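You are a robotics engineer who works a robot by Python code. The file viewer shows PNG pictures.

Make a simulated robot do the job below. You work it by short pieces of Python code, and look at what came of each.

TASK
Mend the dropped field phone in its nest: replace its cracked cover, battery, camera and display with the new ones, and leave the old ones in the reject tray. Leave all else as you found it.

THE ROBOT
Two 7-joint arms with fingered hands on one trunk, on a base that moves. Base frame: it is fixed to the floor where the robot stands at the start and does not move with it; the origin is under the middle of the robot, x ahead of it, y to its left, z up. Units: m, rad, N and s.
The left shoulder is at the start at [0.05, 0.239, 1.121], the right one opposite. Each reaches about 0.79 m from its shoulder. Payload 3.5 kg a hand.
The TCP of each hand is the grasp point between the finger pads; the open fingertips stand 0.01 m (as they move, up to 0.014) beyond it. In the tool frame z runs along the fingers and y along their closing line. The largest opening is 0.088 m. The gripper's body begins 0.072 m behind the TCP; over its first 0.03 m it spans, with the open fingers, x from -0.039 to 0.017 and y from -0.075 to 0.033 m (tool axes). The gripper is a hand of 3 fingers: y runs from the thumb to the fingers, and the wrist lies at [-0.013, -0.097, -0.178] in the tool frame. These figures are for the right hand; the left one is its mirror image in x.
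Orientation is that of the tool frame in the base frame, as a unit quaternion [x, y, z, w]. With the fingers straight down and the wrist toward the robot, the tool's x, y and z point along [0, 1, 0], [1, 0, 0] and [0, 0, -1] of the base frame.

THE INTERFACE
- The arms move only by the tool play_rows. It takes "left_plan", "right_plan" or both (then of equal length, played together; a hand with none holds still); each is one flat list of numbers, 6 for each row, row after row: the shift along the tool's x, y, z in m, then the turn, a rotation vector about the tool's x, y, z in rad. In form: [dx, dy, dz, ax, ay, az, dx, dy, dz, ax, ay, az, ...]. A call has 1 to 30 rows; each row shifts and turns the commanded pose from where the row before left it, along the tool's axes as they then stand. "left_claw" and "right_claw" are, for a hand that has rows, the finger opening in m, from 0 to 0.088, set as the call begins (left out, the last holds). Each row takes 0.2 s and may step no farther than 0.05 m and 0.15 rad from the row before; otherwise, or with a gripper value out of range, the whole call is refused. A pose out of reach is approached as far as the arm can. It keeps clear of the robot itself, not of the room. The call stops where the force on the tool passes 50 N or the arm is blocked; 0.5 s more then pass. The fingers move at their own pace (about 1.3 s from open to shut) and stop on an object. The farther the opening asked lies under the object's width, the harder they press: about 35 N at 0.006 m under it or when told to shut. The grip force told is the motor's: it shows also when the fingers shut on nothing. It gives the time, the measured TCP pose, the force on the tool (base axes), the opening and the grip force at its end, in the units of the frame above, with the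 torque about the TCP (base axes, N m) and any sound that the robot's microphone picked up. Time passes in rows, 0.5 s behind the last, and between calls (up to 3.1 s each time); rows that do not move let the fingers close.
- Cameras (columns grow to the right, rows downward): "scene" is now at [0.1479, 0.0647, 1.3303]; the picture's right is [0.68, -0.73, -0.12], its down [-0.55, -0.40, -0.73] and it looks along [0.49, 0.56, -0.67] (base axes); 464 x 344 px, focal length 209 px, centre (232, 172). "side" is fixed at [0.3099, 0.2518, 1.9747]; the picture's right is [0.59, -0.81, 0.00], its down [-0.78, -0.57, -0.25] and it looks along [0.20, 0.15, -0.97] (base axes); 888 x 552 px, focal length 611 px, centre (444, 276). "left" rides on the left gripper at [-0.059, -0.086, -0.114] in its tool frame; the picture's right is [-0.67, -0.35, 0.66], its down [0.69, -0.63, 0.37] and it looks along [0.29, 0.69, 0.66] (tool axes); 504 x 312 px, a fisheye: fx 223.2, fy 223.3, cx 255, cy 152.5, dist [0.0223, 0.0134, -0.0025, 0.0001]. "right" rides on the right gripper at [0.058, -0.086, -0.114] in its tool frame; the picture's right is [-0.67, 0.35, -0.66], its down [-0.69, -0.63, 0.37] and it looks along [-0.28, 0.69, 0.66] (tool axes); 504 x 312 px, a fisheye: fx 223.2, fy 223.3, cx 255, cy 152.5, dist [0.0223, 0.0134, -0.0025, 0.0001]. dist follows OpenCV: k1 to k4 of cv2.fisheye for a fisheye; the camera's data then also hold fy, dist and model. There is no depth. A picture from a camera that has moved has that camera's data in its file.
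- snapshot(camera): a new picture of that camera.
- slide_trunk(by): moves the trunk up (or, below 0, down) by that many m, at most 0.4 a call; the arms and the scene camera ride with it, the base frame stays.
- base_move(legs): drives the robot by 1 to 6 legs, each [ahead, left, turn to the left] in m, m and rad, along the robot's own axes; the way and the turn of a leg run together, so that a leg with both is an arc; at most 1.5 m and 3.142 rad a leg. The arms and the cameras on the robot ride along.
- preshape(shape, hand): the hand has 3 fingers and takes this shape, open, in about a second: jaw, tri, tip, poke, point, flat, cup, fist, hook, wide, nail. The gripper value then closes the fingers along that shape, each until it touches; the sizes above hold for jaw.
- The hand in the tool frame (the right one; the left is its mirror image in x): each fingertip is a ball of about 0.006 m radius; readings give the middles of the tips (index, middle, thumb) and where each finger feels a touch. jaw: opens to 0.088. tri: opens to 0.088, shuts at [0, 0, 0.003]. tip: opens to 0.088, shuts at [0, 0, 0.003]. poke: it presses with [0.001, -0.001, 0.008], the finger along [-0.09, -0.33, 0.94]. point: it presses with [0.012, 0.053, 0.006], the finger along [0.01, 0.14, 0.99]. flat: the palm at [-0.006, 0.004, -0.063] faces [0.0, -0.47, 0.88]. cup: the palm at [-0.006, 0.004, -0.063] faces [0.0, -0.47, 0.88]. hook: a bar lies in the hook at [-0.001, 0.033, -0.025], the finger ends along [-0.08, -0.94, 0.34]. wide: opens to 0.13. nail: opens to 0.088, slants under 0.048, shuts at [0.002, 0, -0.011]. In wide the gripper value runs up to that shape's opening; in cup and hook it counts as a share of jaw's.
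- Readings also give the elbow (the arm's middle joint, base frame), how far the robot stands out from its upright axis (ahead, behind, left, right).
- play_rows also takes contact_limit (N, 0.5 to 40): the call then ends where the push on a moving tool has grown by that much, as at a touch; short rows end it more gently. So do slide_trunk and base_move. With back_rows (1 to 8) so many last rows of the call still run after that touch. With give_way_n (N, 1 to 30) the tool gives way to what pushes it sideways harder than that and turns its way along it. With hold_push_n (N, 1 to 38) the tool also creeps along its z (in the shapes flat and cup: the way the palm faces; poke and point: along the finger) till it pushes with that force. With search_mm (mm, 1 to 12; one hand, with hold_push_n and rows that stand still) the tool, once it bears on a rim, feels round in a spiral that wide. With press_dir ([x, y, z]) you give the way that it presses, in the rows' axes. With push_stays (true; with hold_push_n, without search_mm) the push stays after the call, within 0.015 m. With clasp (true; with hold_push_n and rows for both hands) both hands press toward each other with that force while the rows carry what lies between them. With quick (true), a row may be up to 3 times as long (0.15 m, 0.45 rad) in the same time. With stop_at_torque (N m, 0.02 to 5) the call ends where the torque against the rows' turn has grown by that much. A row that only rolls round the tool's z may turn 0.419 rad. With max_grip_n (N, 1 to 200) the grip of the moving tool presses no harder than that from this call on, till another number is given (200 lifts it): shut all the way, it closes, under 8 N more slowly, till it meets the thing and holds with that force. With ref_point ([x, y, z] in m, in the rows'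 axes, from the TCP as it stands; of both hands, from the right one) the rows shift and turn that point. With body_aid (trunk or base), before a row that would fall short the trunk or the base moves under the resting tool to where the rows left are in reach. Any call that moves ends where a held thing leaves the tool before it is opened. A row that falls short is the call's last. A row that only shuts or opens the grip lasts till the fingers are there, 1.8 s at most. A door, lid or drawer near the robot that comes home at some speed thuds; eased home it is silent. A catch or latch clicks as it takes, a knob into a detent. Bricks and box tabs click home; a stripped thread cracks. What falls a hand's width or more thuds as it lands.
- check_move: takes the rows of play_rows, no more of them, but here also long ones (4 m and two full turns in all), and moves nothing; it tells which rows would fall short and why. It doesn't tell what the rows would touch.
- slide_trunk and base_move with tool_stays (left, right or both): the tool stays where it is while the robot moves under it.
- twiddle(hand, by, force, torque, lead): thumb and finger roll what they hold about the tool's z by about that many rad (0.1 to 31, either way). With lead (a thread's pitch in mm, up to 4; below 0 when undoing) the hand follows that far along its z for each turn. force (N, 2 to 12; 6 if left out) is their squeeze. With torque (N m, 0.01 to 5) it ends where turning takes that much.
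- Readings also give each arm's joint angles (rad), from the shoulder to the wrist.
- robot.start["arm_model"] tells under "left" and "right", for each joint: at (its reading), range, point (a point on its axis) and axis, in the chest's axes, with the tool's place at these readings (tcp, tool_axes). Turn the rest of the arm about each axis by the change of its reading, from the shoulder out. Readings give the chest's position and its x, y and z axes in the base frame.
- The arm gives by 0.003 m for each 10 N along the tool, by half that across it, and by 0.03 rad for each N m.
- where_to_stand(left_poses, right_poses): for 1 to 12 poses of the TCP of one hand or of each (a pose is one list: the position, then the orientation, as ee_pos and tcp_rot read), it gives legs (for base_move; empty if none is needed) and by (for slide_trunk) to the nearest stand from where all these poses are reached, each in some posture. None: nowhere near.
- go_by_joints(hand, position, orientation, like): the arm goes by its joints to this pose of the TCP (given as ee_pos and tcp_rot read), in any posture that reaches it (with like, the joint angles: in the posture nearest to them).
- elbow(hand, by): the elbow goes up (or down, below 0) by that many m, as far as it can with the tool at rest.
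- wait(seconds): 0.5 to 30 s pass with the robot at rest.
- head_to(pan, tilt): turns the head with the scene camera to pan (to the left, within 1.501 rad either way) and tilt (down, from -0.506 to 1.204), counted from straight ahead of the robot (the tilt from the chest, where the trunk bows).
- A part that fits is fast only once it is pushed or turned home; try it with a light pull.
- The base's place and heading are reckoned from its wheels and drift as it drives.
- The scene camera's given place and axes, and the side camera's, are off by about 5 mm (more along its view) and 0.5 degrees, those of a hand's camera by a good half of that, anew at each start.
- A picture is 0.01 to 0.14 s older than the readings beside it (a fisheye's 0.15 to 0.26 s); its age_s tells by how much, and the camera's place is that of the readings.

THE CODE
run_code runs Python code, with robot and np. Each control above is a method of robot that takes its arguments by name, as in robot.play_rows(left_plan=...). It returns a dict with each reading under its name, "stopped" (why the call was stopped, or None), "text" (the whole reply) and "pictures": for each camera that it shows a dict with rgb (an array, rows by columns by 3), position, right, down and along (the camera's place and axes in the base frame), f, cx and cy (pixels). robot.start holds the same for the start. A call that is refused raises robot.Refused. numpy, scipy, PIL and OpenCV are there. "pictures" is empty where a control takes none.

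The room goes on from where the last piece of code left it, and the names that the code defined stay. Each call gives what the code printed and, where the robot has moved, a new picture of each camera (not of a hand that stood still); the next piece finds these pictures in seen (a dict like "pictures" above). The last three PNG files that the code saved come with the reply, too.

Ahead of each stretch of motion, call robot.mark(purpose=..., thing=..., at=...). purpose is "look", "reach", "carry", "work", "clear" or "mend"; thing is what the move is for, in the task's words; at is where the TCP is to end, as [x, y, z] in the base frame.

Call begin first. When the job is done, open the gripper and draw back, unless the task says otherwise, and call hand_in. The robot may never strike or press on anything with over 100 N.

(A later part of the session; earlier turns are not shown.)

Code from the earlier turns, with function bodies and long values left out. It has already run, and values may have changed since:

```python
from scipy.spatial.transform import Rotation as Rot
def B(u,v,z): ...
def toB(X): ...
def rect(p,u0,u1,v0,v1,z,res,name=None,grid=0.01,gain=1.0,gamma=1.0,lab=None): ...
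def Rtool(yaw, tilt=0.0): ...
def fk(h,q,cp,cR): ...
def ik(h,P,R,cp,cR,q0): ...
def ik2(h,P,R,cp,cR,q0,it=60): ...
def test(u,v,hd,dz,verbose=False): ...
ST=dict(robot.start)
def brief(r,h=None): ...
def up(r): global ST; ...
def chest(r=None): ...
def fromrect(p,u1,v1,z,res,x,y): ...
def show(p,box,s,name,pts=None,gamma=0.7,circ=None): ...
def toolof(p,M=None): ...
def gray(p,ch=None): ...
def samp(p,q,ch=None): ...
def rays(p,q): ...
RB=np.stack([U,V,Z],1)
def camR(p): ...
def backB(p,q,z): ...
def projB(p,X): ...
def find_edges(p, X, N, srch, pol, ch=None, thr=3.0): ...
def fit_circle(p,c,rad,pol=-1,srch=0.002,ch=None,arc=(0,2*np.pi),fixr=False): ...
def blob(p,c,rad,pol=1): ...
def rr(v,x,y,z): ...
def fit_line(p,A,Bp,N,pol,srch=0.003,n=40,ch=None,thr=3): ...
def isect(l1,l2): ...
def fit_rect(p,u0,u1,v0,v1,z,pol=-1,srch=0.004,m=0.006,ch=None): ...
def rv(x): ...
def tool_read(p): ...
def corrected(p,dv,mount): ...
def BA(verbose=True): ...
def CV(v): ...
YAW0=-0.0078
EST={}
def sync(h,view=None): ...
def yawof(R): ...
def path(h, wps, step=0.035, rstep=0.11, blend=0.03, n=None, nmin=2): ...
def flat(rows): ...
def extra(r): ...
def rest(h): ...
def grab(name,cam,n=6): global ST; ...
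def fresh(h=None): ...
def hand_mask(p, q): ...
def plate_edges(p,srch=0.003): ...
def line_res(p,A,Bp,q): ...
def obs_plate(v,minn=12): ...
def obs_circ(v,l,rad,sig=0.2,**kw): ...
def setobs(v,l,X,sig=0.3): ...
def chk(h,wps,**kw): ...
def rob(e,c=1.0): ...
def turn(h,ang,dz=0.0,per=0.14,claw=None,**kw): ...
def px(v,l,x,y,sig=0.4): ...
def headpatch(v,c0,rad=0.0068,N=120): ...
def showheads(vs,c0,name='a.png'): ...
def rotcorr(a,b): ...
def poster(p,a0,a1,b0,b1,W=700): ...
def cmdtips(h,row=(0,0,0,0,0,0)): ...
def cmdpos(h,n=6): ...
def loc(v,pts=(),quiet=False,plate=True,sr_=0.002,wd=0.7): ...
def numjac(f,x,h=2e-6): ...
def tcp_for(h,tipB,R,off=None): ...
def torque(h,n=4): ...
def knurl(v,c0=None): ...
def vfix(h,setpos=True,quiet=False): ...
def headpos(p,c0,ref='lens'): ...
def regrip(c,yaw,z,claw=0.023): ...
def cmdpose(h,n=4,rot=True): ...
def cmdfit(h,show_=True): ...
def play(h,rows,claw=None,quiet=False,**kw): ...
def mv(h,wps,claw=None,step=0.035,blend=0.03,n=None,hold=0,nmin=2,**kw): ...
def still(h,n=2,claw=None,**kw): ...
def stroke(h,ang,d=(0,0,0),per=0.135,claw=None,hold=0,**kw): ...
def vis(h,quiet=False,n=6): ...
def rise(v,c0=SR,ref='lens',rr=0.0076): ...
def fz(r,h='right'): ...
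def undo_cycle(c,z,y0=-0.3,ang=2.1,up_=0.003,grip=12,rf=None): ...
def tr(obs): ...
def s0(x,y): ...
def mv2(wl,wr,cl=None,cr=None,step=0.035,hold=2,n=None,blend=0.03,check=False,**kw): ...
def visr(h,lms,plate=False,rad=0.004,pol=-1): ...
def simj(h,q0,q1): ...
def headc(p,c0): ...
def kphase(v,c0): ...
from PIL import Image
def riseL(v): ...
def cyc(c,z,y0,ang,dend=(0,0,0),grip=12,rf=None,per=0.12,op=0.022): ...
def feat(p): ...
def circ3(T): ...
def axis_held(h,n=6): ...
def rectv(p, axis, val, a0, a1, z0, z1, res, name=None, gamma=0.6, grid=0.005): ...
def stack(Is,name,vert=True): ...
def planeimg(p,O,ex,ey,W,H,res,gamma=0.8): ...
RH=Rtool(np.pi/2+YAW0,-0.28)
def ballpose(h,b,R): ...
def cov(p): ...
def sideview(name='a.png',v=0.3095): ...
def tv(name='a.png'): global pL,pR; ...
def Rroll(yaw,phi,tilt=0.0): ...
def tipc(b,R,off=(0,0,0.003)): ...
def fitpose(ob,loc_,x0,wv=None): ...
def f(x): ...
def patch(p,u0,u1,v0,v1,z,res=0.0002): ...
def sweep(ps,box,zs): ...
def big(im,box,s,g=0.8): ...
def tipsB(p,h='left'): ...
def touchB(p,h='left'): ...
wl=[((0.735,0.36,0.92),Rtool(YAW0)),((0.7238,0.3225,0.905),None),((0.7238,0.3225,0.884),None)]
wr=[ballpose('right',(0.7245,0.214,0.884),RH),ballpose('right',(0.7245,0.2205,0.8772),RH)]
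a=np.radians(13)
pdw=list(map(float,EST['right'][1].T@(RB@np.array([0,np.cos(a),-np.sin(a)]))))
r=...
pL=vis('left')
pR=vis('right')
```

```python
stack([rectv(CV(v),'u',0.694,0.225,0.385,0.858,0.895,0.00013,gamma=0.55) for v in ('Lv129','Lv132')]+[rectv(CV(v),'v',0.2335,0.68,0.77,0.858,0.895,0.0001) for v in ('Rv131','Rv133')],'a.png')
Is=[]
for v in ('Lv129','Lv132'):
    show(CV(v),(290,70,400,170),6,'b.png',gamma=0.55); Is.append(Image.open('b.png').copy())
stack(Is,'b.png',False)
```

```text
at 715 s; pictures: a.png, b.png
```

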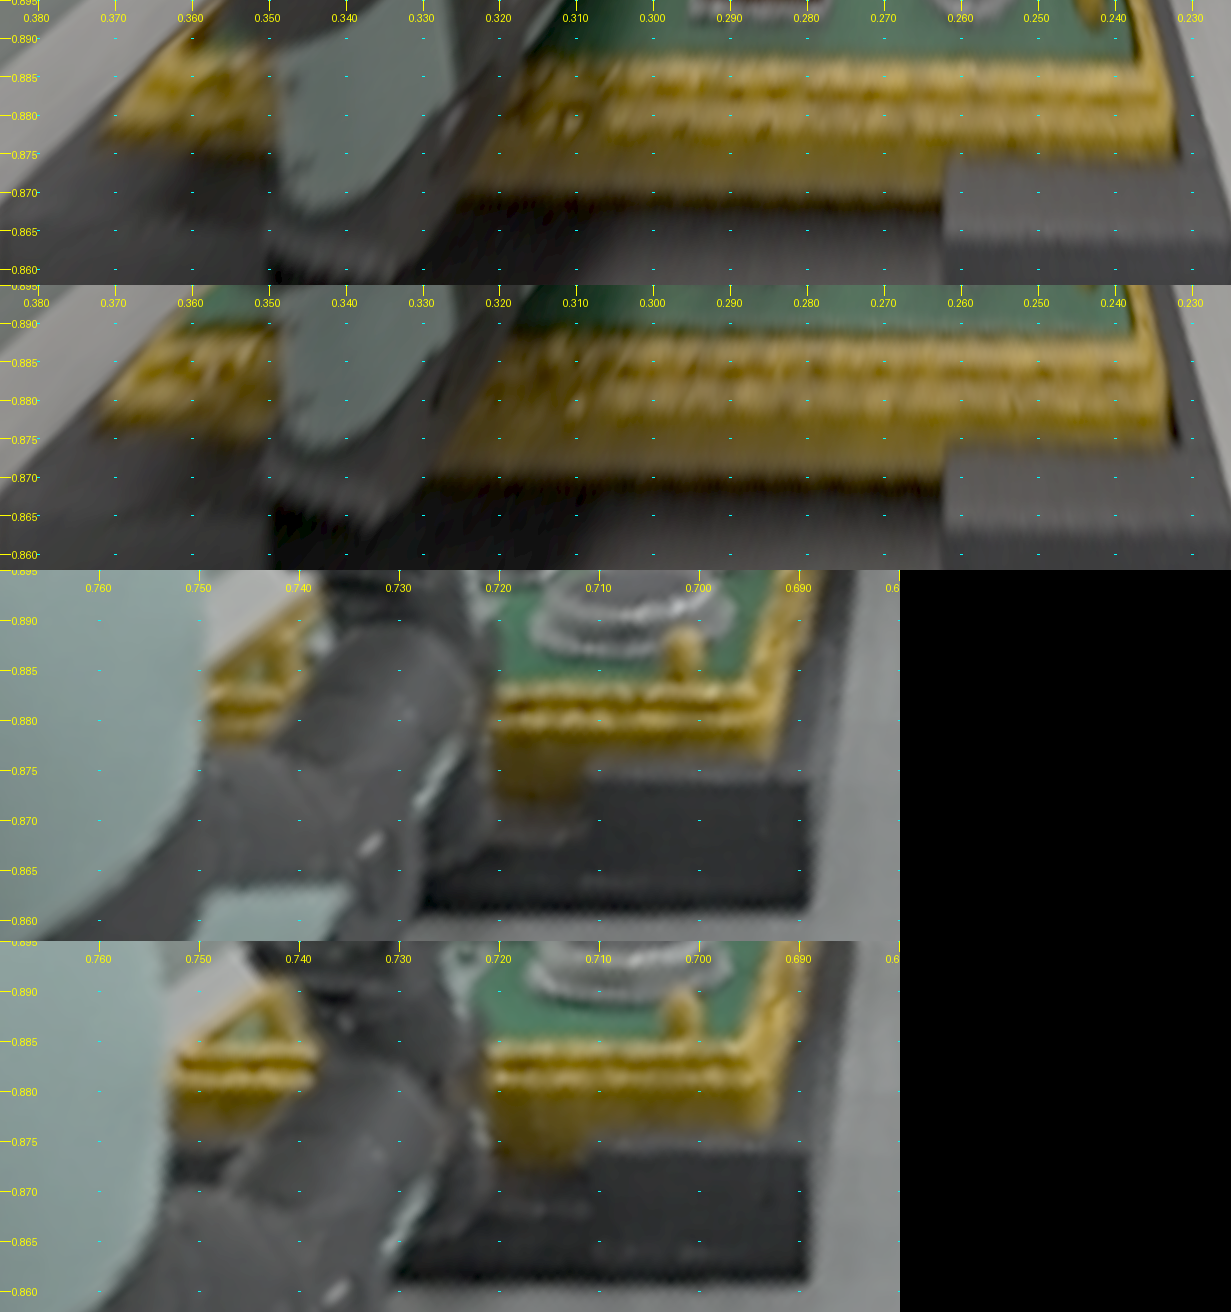

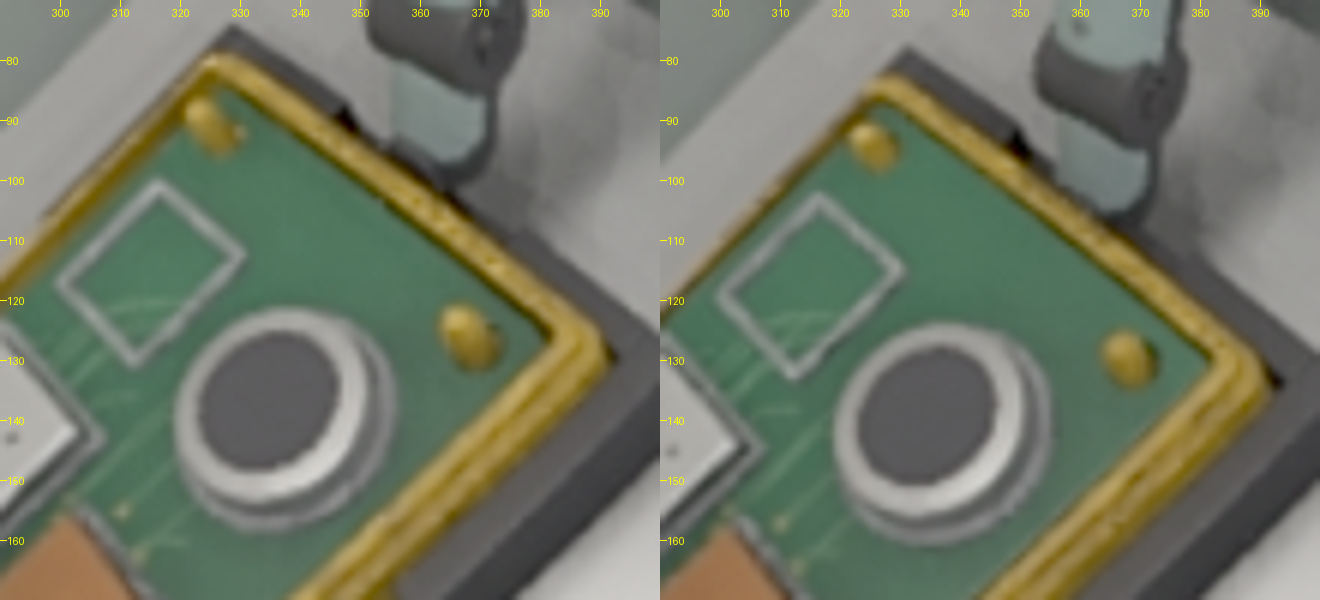

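```python
cmdfit('right'); cmdfit('left',False)
pr=toB(ST['right_ee_pos'])
r=mv2([(EST['left'][0]+[0.0006,0.0002,0.0],None)],[((EST['right'][0][0],pr[1]-0.006,pr[2]+0.002),None)],n=3,hold=3)
print(toB(r['left_mean force']))
pL=vis('left'); pR=vis('right'); print('R',tipsB(pR,'right')[0],touchB(pR,'right')); print('L',tipsB(pL),touchB(pL))
show(pL,(200,70,400,280),5,'a.png',gamma=0.55)
stack([rectv(pL,'u',0.694,0.225,0.385,0.858,0.895,0.00013,gamma=0.55),rectv(pR,'v',0.2335,0.68,0.77,0.858,0.895,0.0001)],'b.png')
```

```text
cmd right [0.7357 0.1844 0.8603] yaw 1.5627 z [ 0.0028  0.2766 -0.961 ] rms 0.25
t=717.2 stop=None
 left B=[0.7235 0.3238 0.8805] w=0.0143 gf=24.2 F=[-0.5  0.  -0.1] T=[ 0.03  0.01 -0.02]
 right B=[0.7343 0.1699 0.8612] w=0.0001 gf=0.0 F=[-0.4  0.7 -0.5] T=[ 0.02 -0.05  0.02]
[2.151  1.3466 6.28  ]
Lv134 n [39, 28, 46, 15] res [0.01, 0.05, 0.07, -0.02] dv [ 0.65 -0.5  -0.57] [ 0.3  2.6 -0.4] TCP [0.7245 0.323  0.8804] yaw -0.0101 z [-0.0073 -0.0003 -1.    ]
   err vs cmd [-0.4 -0.6  0.4]
Rv135 n [50, 0, 24, 24] res [-0.0, 0.03, -0.05] dv [0.62 1.33 0.82] [-2.7  0.7 -1.4] TCP [0.7356 0.1716 0.8621] yaw 1.5582 z [ 0.0049  0.2753 -0.9615]
   err vs cmd [-0.1  0.6  0.4]
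R [0.7233 0.2276 0.8852] []
L [array([0.7293, 0.319 , 0.8956]), array([0.7233, 0.3299, 0.93  ]), array([0.7172, 0.3205, 0.8948])] []
at 718 s; pictures: scene, right, left, side, a.png, b.png
```

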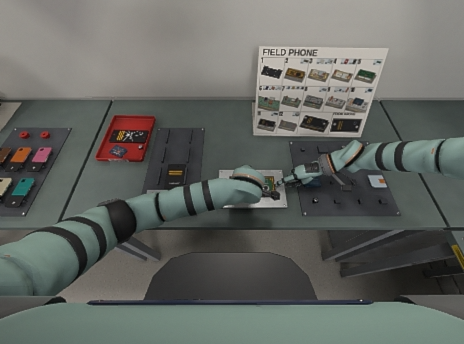

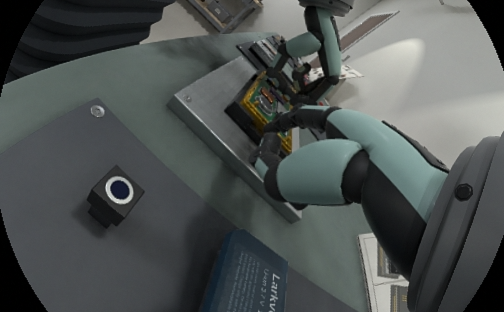

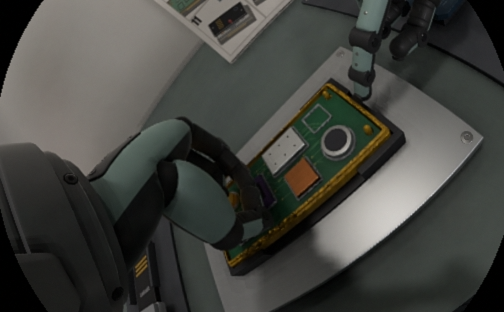

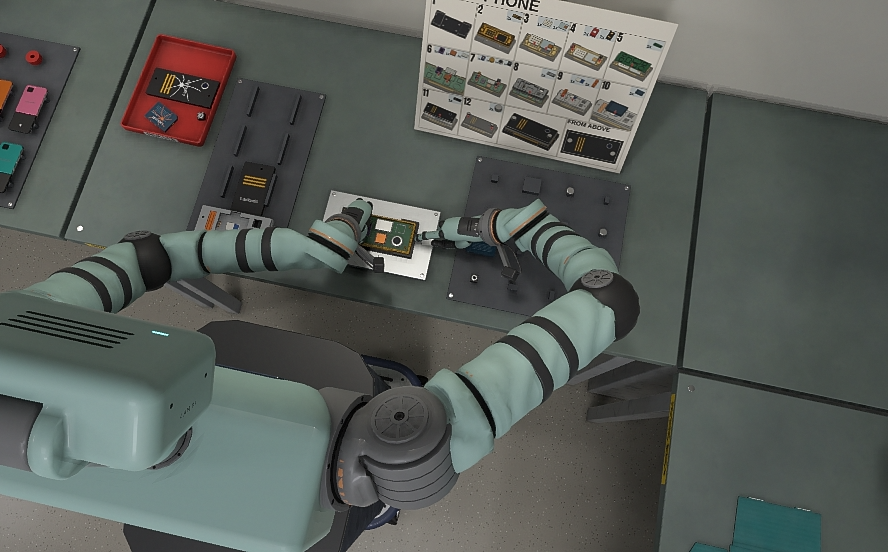

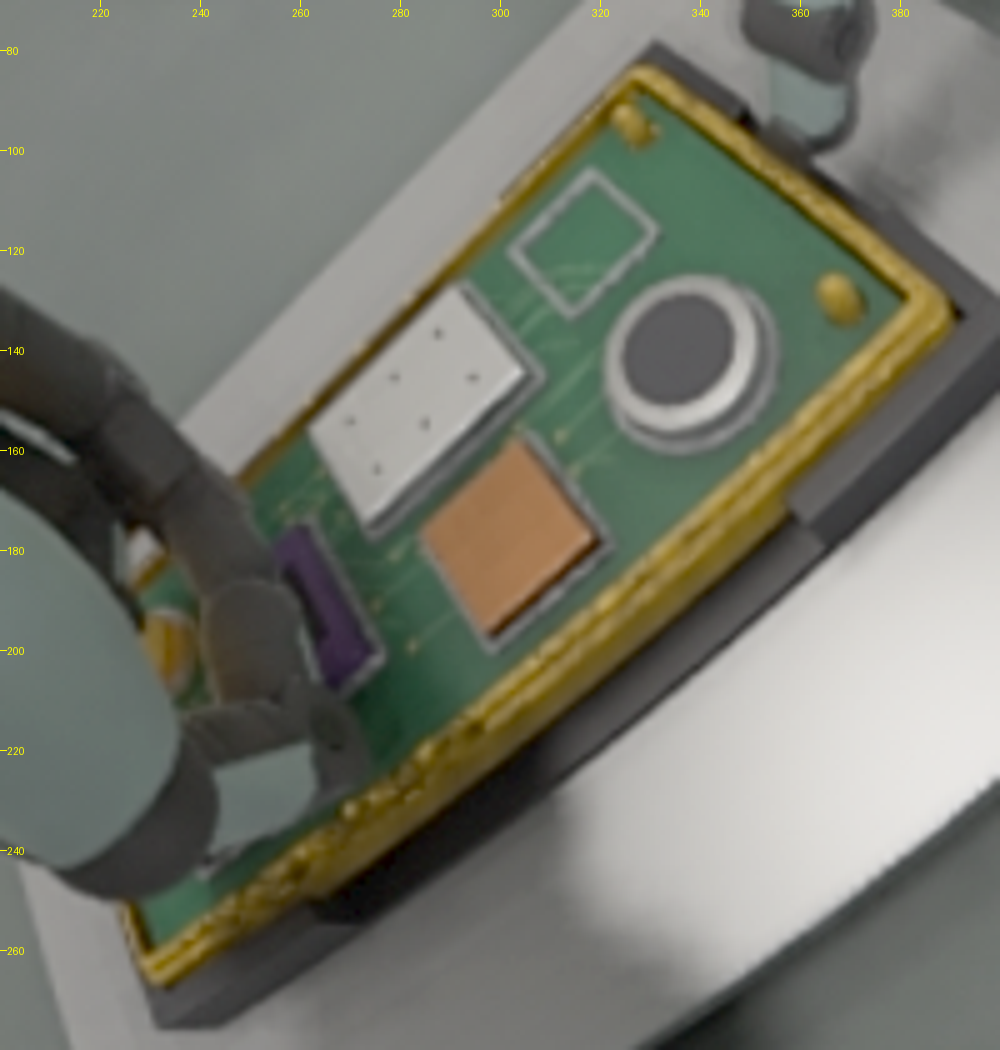

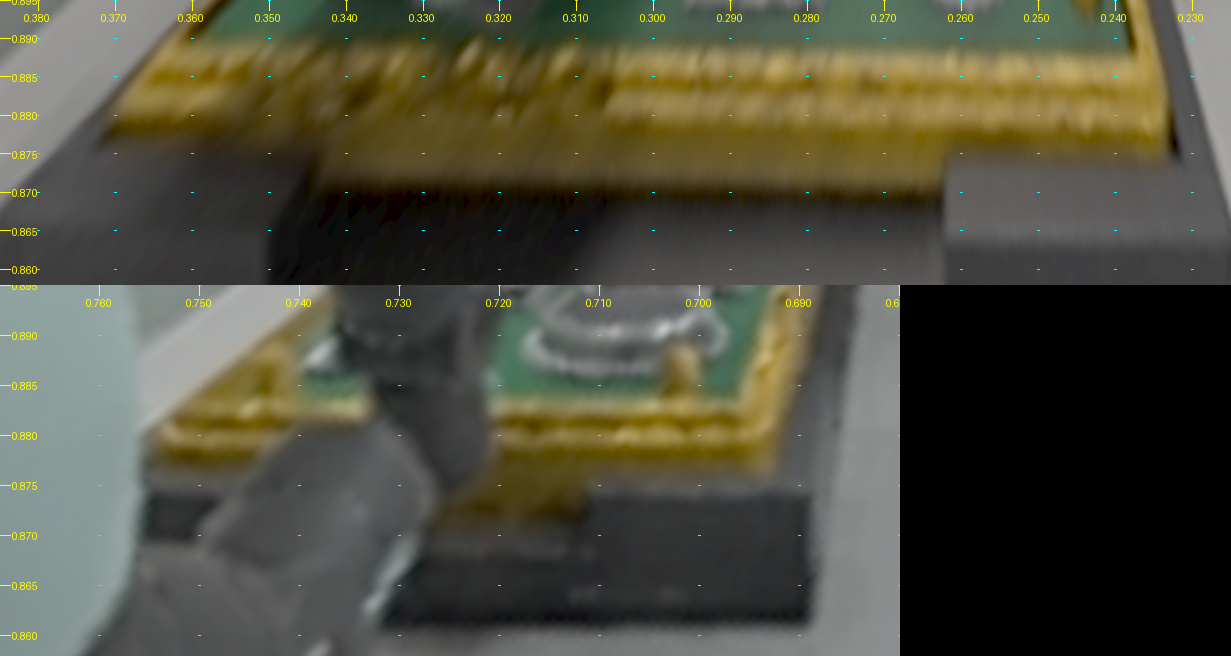

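```python
robot.mark(purpose='mend',thing='circuit board (pinch slipped)',at=list(map(float,B(0.7247,0.321,0.875))))
cmdfit('left')
r=mv('left',(EST['left'][0]+[-0.0004,-0.0022,0.001],None),n=1,hold=1,claw=0.031); cmdfit('left')
r=mv('left',(EST['left'][0]+[0,0,-0.0062],None),n=3,hold=3,hold_push_n=3,push_stays=True)
pL=vis('left'); print('L',tipsB(pL),touchB(pL))
rect(pL,0.695,0.755,0.285,0.36,0.8842,0.00008,'a.png',grid=0.005,gamma=0.55)
print(ST['right_fingertips'][0],ST.get('right_touch'))
```

```text
cmd left [0.7248 0.3238 0.8803] yaw -0.0083 z [-0.0006 -0.0002 -1.    ] rms 0.26
t=718.5 l B=[0.7245 0.3214 0.8811] w=0.0301 gf=0.1 F=[-0.   0.2  0. ] T=[-0.    0.02 -0.01]
 cmd left [0.7244 0.3214 0.8812] yaw -0.0080 z [-0.0004 -0.0002 -1.    ] rms 0.23
t=720.1 l B=[0.723  0.3209 0.8753] w=0.0306 gf=0.0 F=[0.7 0.4 4.9] T=[0.02 0.04 0.02] meanF=[0.3 0.4 5. ]
    left_touch: [[-0.0046, 0.0191, -0.0034], -, [-0.0006, -0.0269, -0.0057]] tips [[-0.0013, 0.0216, -0.0106], [0.0068, -0.0028, -0.0395], [-0.0006, -0.023, -0.0121]]
 cmd left [0.7239 0.3213 0.8735] yaw -0.0077 z [-0.0007 -0.0005 -1.    ] rms 0.25
Lv136 n [37, 27, 46, 16] res [0.01, 0.02, 0.03, 0.02] dv [ 2.46 -0.42 -0.15] [ 0.9  2.6 -0.1] TCP [0.7253 0.3204 0.8753] yaw -0.0086 z [-0.0072 -0.0006 -1.    ]
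   err vs cmd [ 1.5 -0.8  1.8]
L [array([0.747 , 0.3189, 0.8858]), array([0.7229, 0.3273, 0.9148]), array([0.7024, 0.32  , 0.8876])] [array([0.7444, 0.3157, 0.8786]), None, array([0.6985, 0.3201, 0.8812])]
[0.0117, 0.0529, 0.0002] None
at 720 s; pictures: scene, left, side, a.png
```

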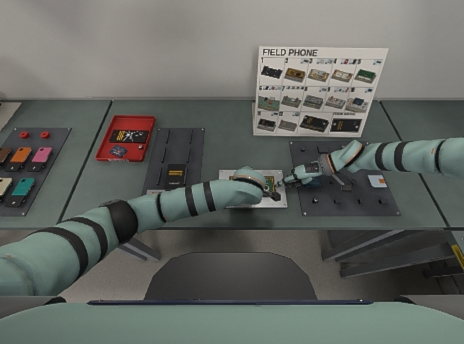

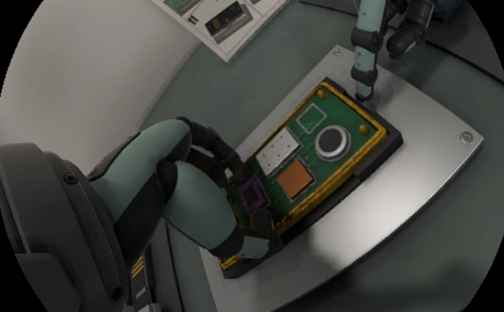

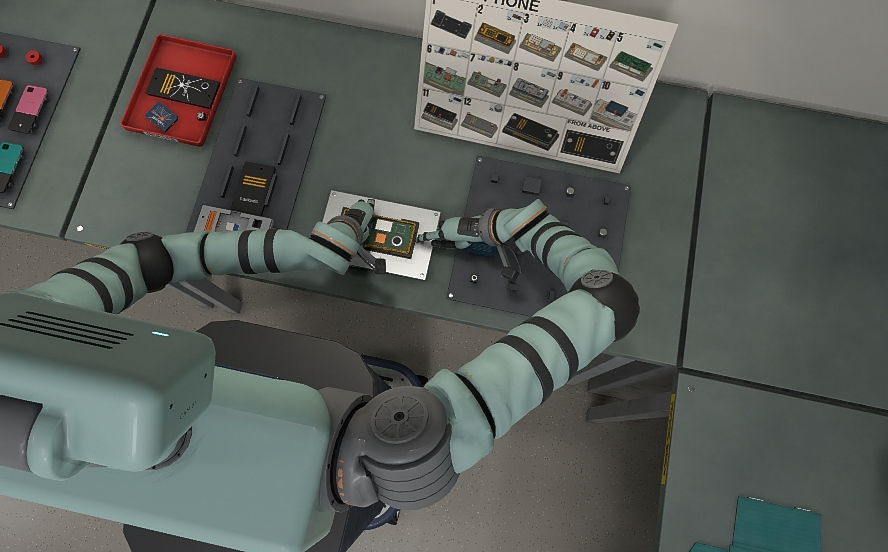

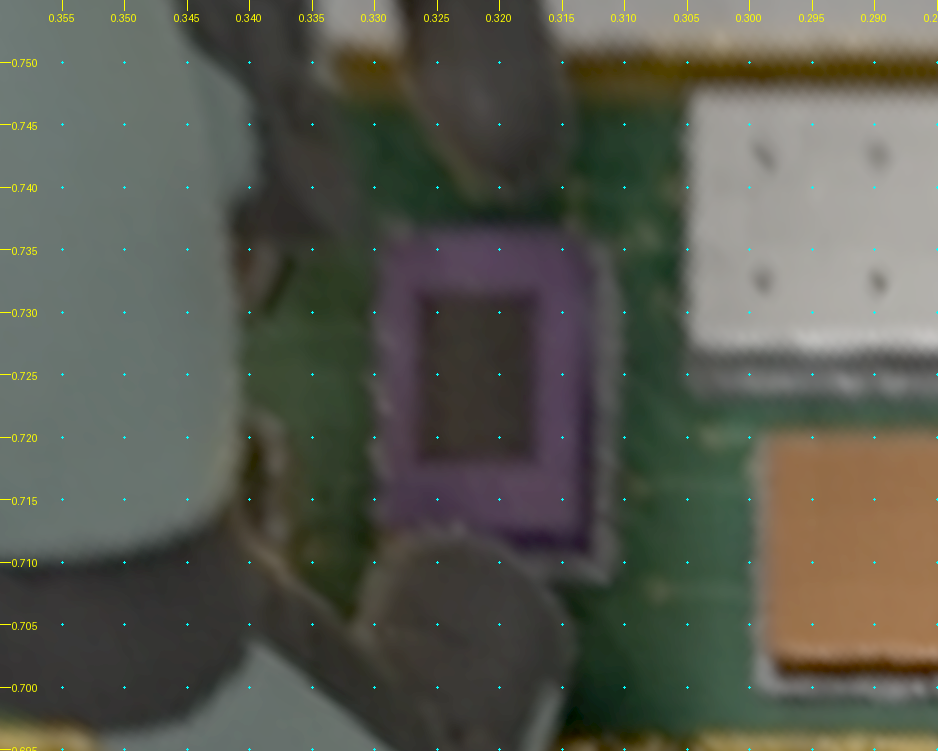

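```python
r=still('left',4,claw=0.0,max_grip_n=9,hold_push_n=3.5,push_stays=True)
pG=vis('left'); print('L',tipsB(pG),touchB(pG)); BOARD_G=pG['name']
F=toB(r['left_mean force']); corr=np.array([F[0],F[1],0])*0.00017; print('corr',corr)
robot.mark(purpose='carry',thing='circuit board',at=list(map(float,B(0.845,0.32,0.848))))
r=mv('left',(EST['left'][0]+corr+[0,0,0.012],None),n=6,hold=2)
pL=vis('left'); pR=vis('right'); print('L',tipsB(pL),touchB(pL))
show(pL,(200,70,400,280),5,'a.png',gamma=0.55)
stack([rectv(pL,'u',0.694,0.225,0.385,0.858,0.905,0.00013,gamma=0.55),rectv(pR,'v',0.2335,0.68,0.77,0.858,0.905,0.0001)],'b.png')
```

```text
t=721.8 l B=[0.7242 0.3208 0.8749] w=0.0215 gf=9.1 F=[3.2 0.2 4.5] T=[-0.04  0.04  0.01] meanF=[ 2.  -0.3  3.6]
    left_touch: [[0.002, 0.0128, -0.0044], -, [0.0015, -0.0137, -0.005]] tips [[-0.0023, 0.0173, -0.0106], [0.0075, -0.0025, -0.0472], [-0.0017, -0.0178, -0.0109]]
 cmd left [0.7238 0.3212 0.8732] yaw -0.0078 z [-0.0002 -0.0002 -1.    ] rms 0.27
Lv137 n [37, 27, 45, 16] res [0.01, 0.02, 0.09, 0.0] dv [ 1.73 -0.36 -0.04] [ 0.9  2.8 -0.3] TCP [0.7255 0.3204 0.8751] yaw -0.0093 z [-0.0055 -0.0006 -1.    ]
   err vs cmd [ 1.7 -0.8  1.9]
L [array([0.7428, 0.3179, 0.8856]), array([0.7233, 0.3279, 0.9223]), array([0.7077, 0.3189, 0.8861])] [array([0.7383, 0.3223, 0.8794]), None, array([0.7118, 0.322 , 0.8802])]
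corr [ 0.0003 -0.0001  0.    ]
t=723.5 l B=[0.7239 0.3204 0.8854] w=0.0213 gf=9.4 F=[-0.2 -0.8 -1. ] T=[-0.03 -0.01  0.02] meanF=[-0.  -0.5  0.2]
    left_touch: [[0.0022, 0.013, -0.0067], -, [0.0022, -0.0135, -0.0046]] tips [[-0.0018, 0.0163, -0.0095], [0.0076, -0.0015, -0.0502], [-0.0017, -0.0178, -0.0109]]
Lv138 n [39, 28, 43, 14] res [-0.01, 0.03, 0.05, 0.03] dv [ 1.2  -0.32  0.16] [ 1.8  3.2 -0.8] TCP [0.7249 0.3196 0.8862] yaw -0.0098 z [-0.0084 -0.002  -1.    ]
   err vs cmd [ 0.8 -1.5  1. ]
Rv139 n [50, 0, 24, 20] res [-0.02, 0.02, -0.02] dv [0.95 1.05 0.66] [-2.   0.  -1.4] TCP [0.7358 0.1714 0.8618] yaw 1.5585 z [ 0.0051  0.276  -0.9612]
   err vs cmd [0.1 0.3 0.1]
L [array([0.7412, 0.3177, 0.8956]), array([0.7239, 0.3273, 0.9364]), array([0.7072, 0.3181, 0.8973])] [array([0.738 , 0.3217, 0.8928]), None, array([0.7114, 0.322 , 0.8909])]
at 724 s; pictures: scene, left, side, a.png, b.png
```

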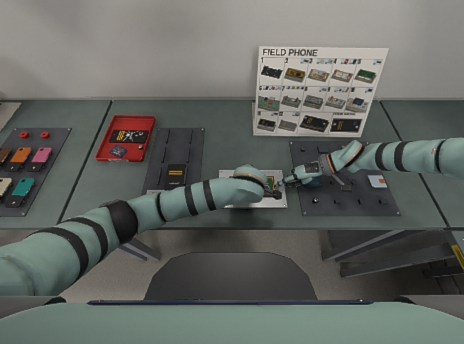

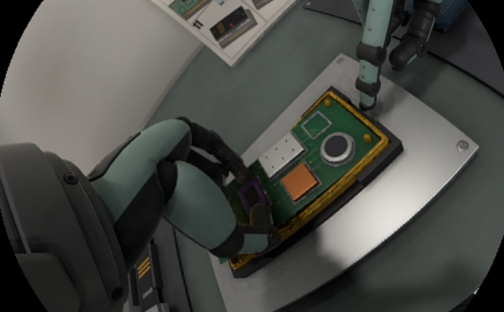

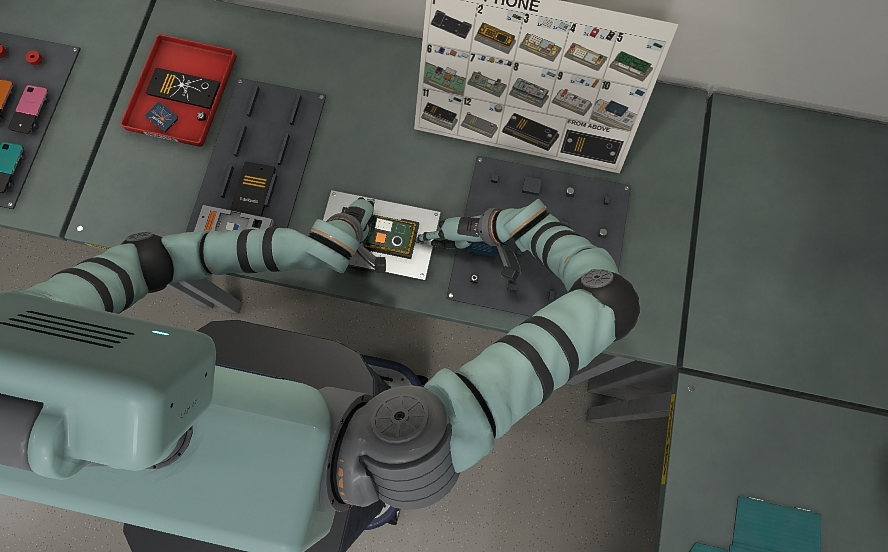

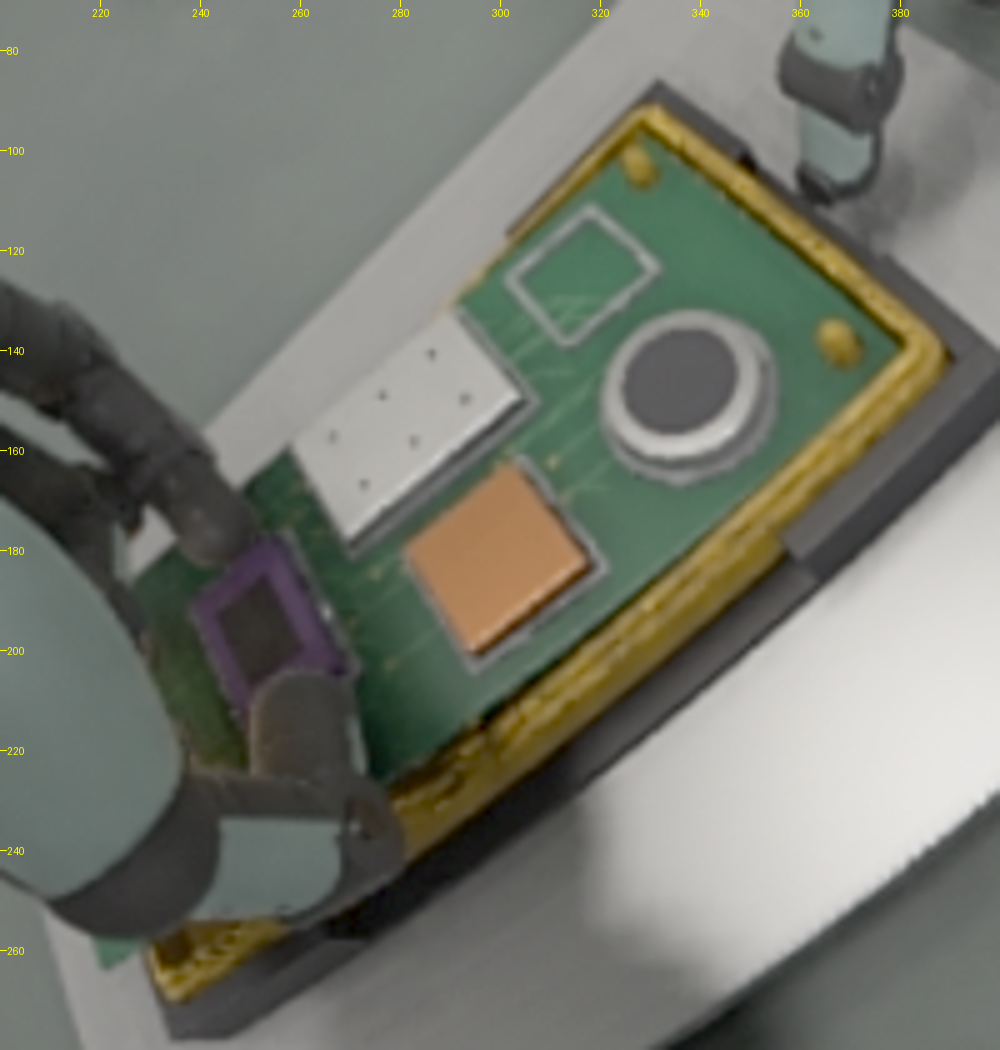

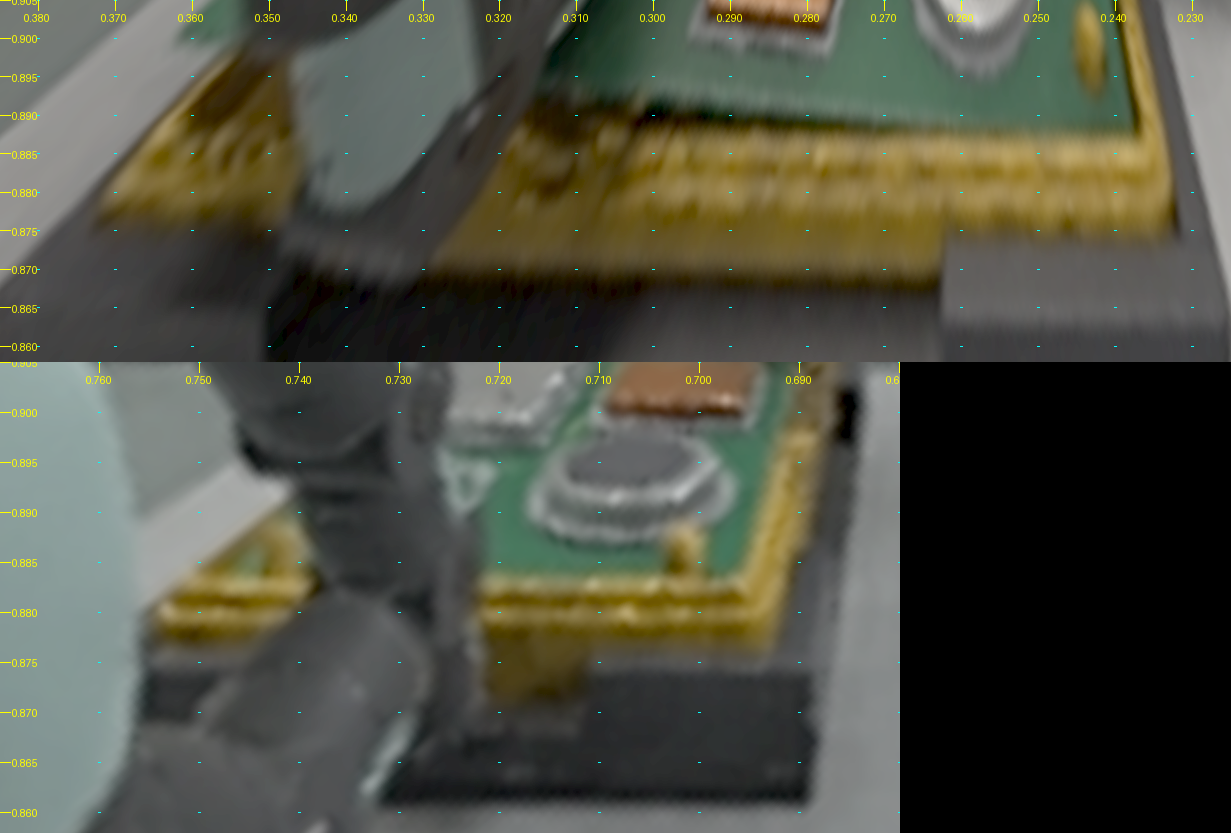

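```python
def rotB(ax,ang): return RB@Rot.from_rotvec(np.array(ax,float)*ang).as_matrix()@RB.T
def about(h,ptool,Rw,d=(0,0,0)):
    p,R=EST[h]; c=p+toB(R@np.array(ptool)); R2=Rw@R
    return (c+np.array(d)-toB(R2@np.array(ptool)),R2)
cmdfit('left')
r=mv('left',about('left',(0.002,0,-0.0055),rotB((1,0,0),-0.14),(0,0.0003,0)),n=5,hold=3)
pL=vis('left'); pR=vis('right'); print('L',tipsB(pL),touchB(pL))
show(pL,(200,70,400,280),5,'a.png',gamma=0.55)
stack([rectv(pL,'u',0.694,0.225,0.385,0.858,0.905,0.00013,gamma=0.55),rectv(pR,'v',0.2335,0.68,0.77,0.858,0.905,0.0001)],'b.png')
```

```text
cmd left [0.7244 0.321  0.8851] yaw -0.0081 z [-0.0005 -0.0003 -1.    ] rms 0.21
t=725.6 l B=[0.7234 0.3206 0.8844] w=0.0201 gf=9.1 F=[-0.4 -1.2 -0.8] T=[ 0.03  0.03 -0.01] meanF=[-0.  -1.8 -0.6]
    left_touch: [[0.0011, 0.012, -0.0062], -, [0.0025, -0.0142, -0.0056]] tips [[-0.0019, 0.0155, -0.0111], [0.0076, -0.0015, -0.0502], [-0.0017, -0.0178, -0.0109]]
  > stopped in row 8 (left hand): the held thing left the tool; the commanded pose is now the measured one
 cmd left [0.7245 0.3209 0.8853] yaw -0.0071 z [ 0.0017 -0.1382 -0.9904] rms 0.26
Lv140 n [37, 27, 44, 16] res [-0.01, 0.02, -0.05, 0.05] dv [ 1.82 -0.15  1.1 ] [ 1.3  2.6 -0.9] TCP [0.7254 0.3202 0.8858] yaw -0.0091 z [-0.0032 -0.1374 -0.9905]
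   err vs cmd [ 1.  -0.7  0.6]
Rv141 n [50, 0, 24, 22] res [-0.02, 0.03, -0.08] dv [0.95 1.23 0.61] [-2.6  0.4 -1.2] TCP [0.7357 0.1715 0.8618] yaw 1.5586 z [ 0.0049  0.2753 -0.9614]
   err vs cmd [0.  0.4 0.1]
L [array([0.741 , 0.3197, 0.8971]), array([0.7242, 0.3346, 0.9345]), array([0.7077, 0.3202, 0.8969])] [array([0.7375, 0.322 , 0.8918]), None, array([0.7113, 0.3236, 0.8911])]
at 729 s; pictures: scene, left, side, a.png, b.png
```

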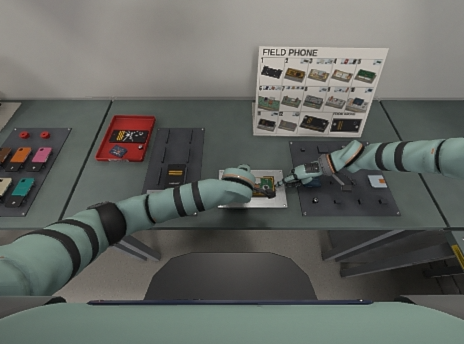

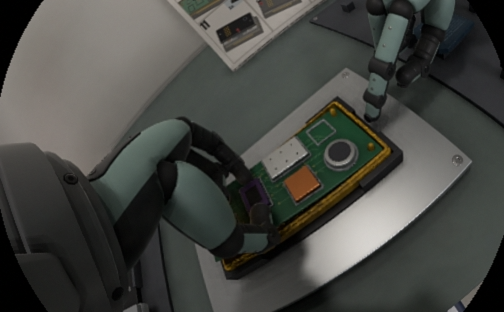

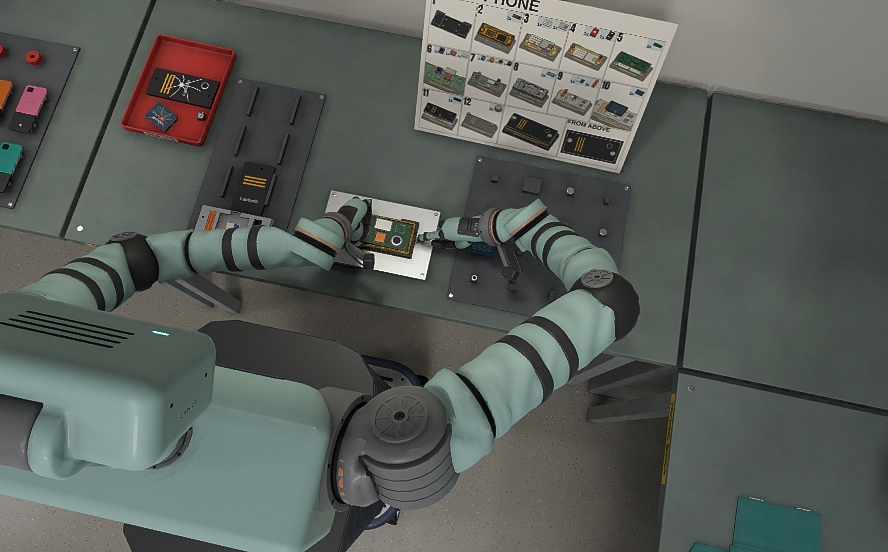

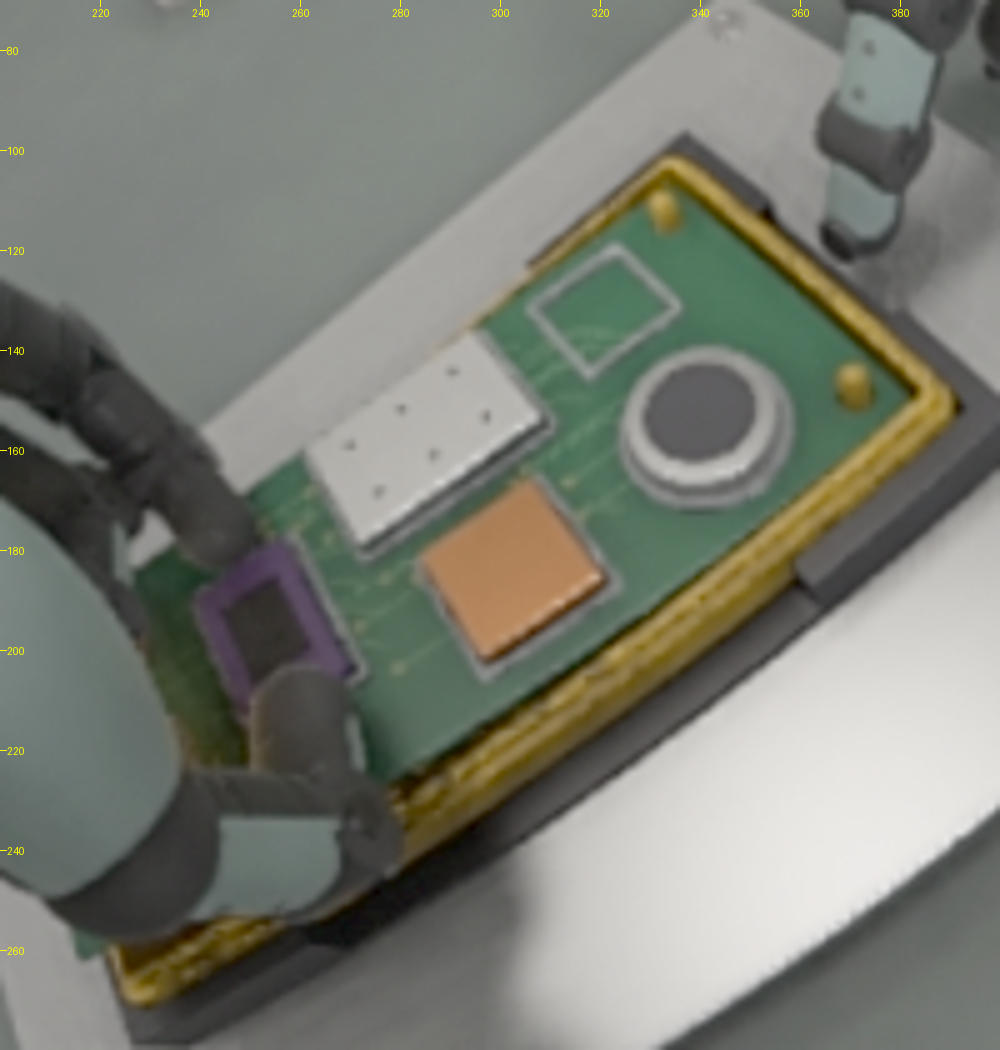

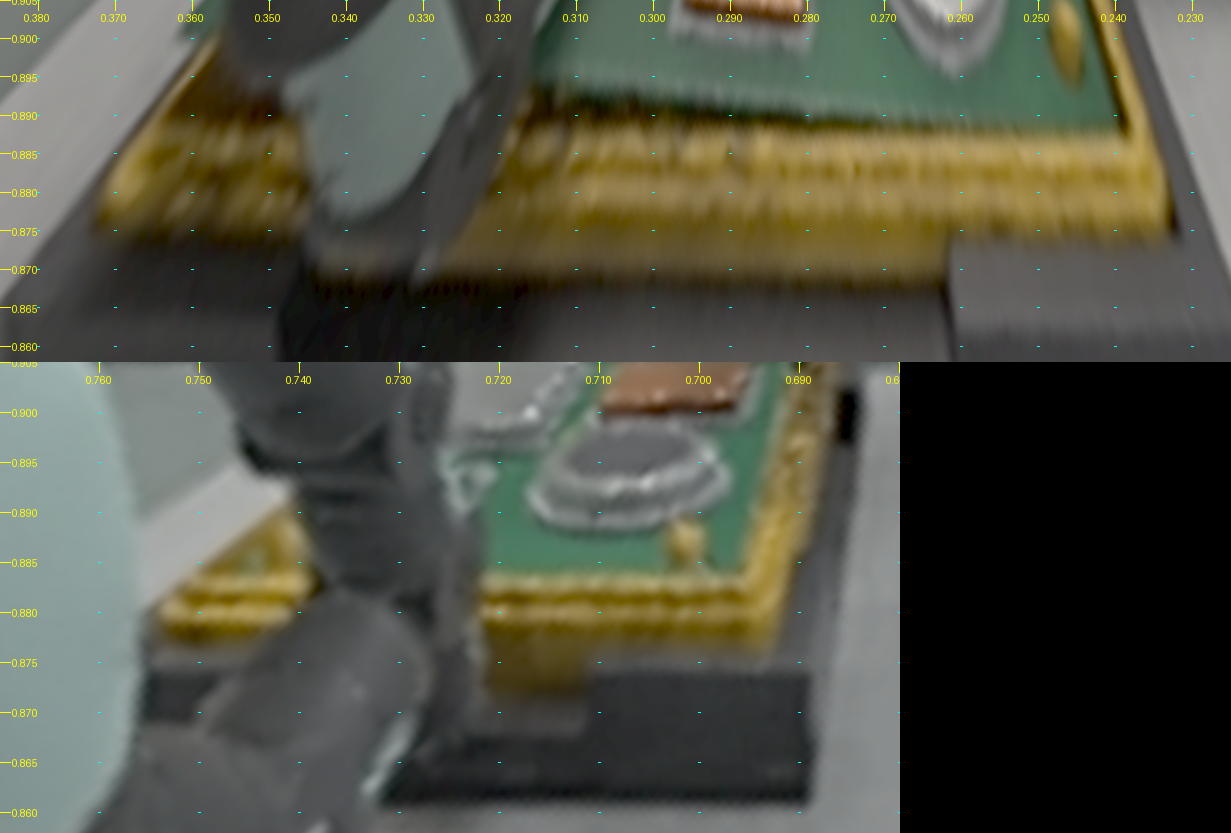

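```python
cmdfit('left')
r=mv('left',(EST['left'][0]+[0,-0.0015,0.0],None),n=2,hold=4)
F=toB(r['left_mean force'])
pL=vis('left'); pR=vis('right'); print('L',tipsB(pL),touchB(pL))
show(pL,(200,70,400,280),5,'a.png',gamma=0.55)
stack([rectv(pL,'u',0.694,0.225,0.385,0.858,0.905,0.00013,gamma=0.55),rectv(pR,'v',0.2335,0.68,0.77,0.858,0.905,0.0001)],'b.png')
```

```text
cmd left [0.7246 0.3209 0.8853] yaw -0.0070 z [ 0.0017 -0.1383 -0.9904] rms 0.26
t=733.7 l B=[0.7251 0.3195 0.8854] w=0.0189 gf=9.1 F=[0.6 0.8 0.1] T=[-0.   -0.01  0.  ] meanF=[ 0.5  0.5 -0.5]
    left_touch: [[0.0006, 0.0124, -0.0049], -, [0.002, -0.0141, -0.0046]] tips [[-0.0019, 0.0147, -0.0103], [0.0076, -0.0015, -0.0502], [-0.0017, -0.0178, -0.0109]]
Lv142 n [37, 27, 44, 16] res [-0.01, 0.05, 0.04, 0.02] dv [ 0.03 -1.13 -0.25] [0.4 3.  0.1] TCP [0.7251 0.3188 0.8856] yaw -0.0089 z [-0.0022 -0.1359 -0.9908]
   err vs cmd [ 0.5 -0.6  0.3]
Rv143 n [50, 0, 24, 23] res [-0.01, 0.06, -0.02] dv [0.91 1.27 0.64] [-2.7  0.6 -1.1] TCP [0.7357 0.1716 0.8618] yaw 1.5585 z [ 0.0047  0.2752 -0.9614]
   err vs cmd [0.  0.5 0.1]
L [array([0.7398, 0.3182, 0.8961]), array([0.7237, 0.3332, 0.9343]), array([0.7073, 0.3188, 0.8966])] [array([0.7375, 0.32  , 0.8904]), None, array([0.711 , 0.3215, 0.8899])]
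at 736 s; pictures: scene, side, a.png, b.png
```

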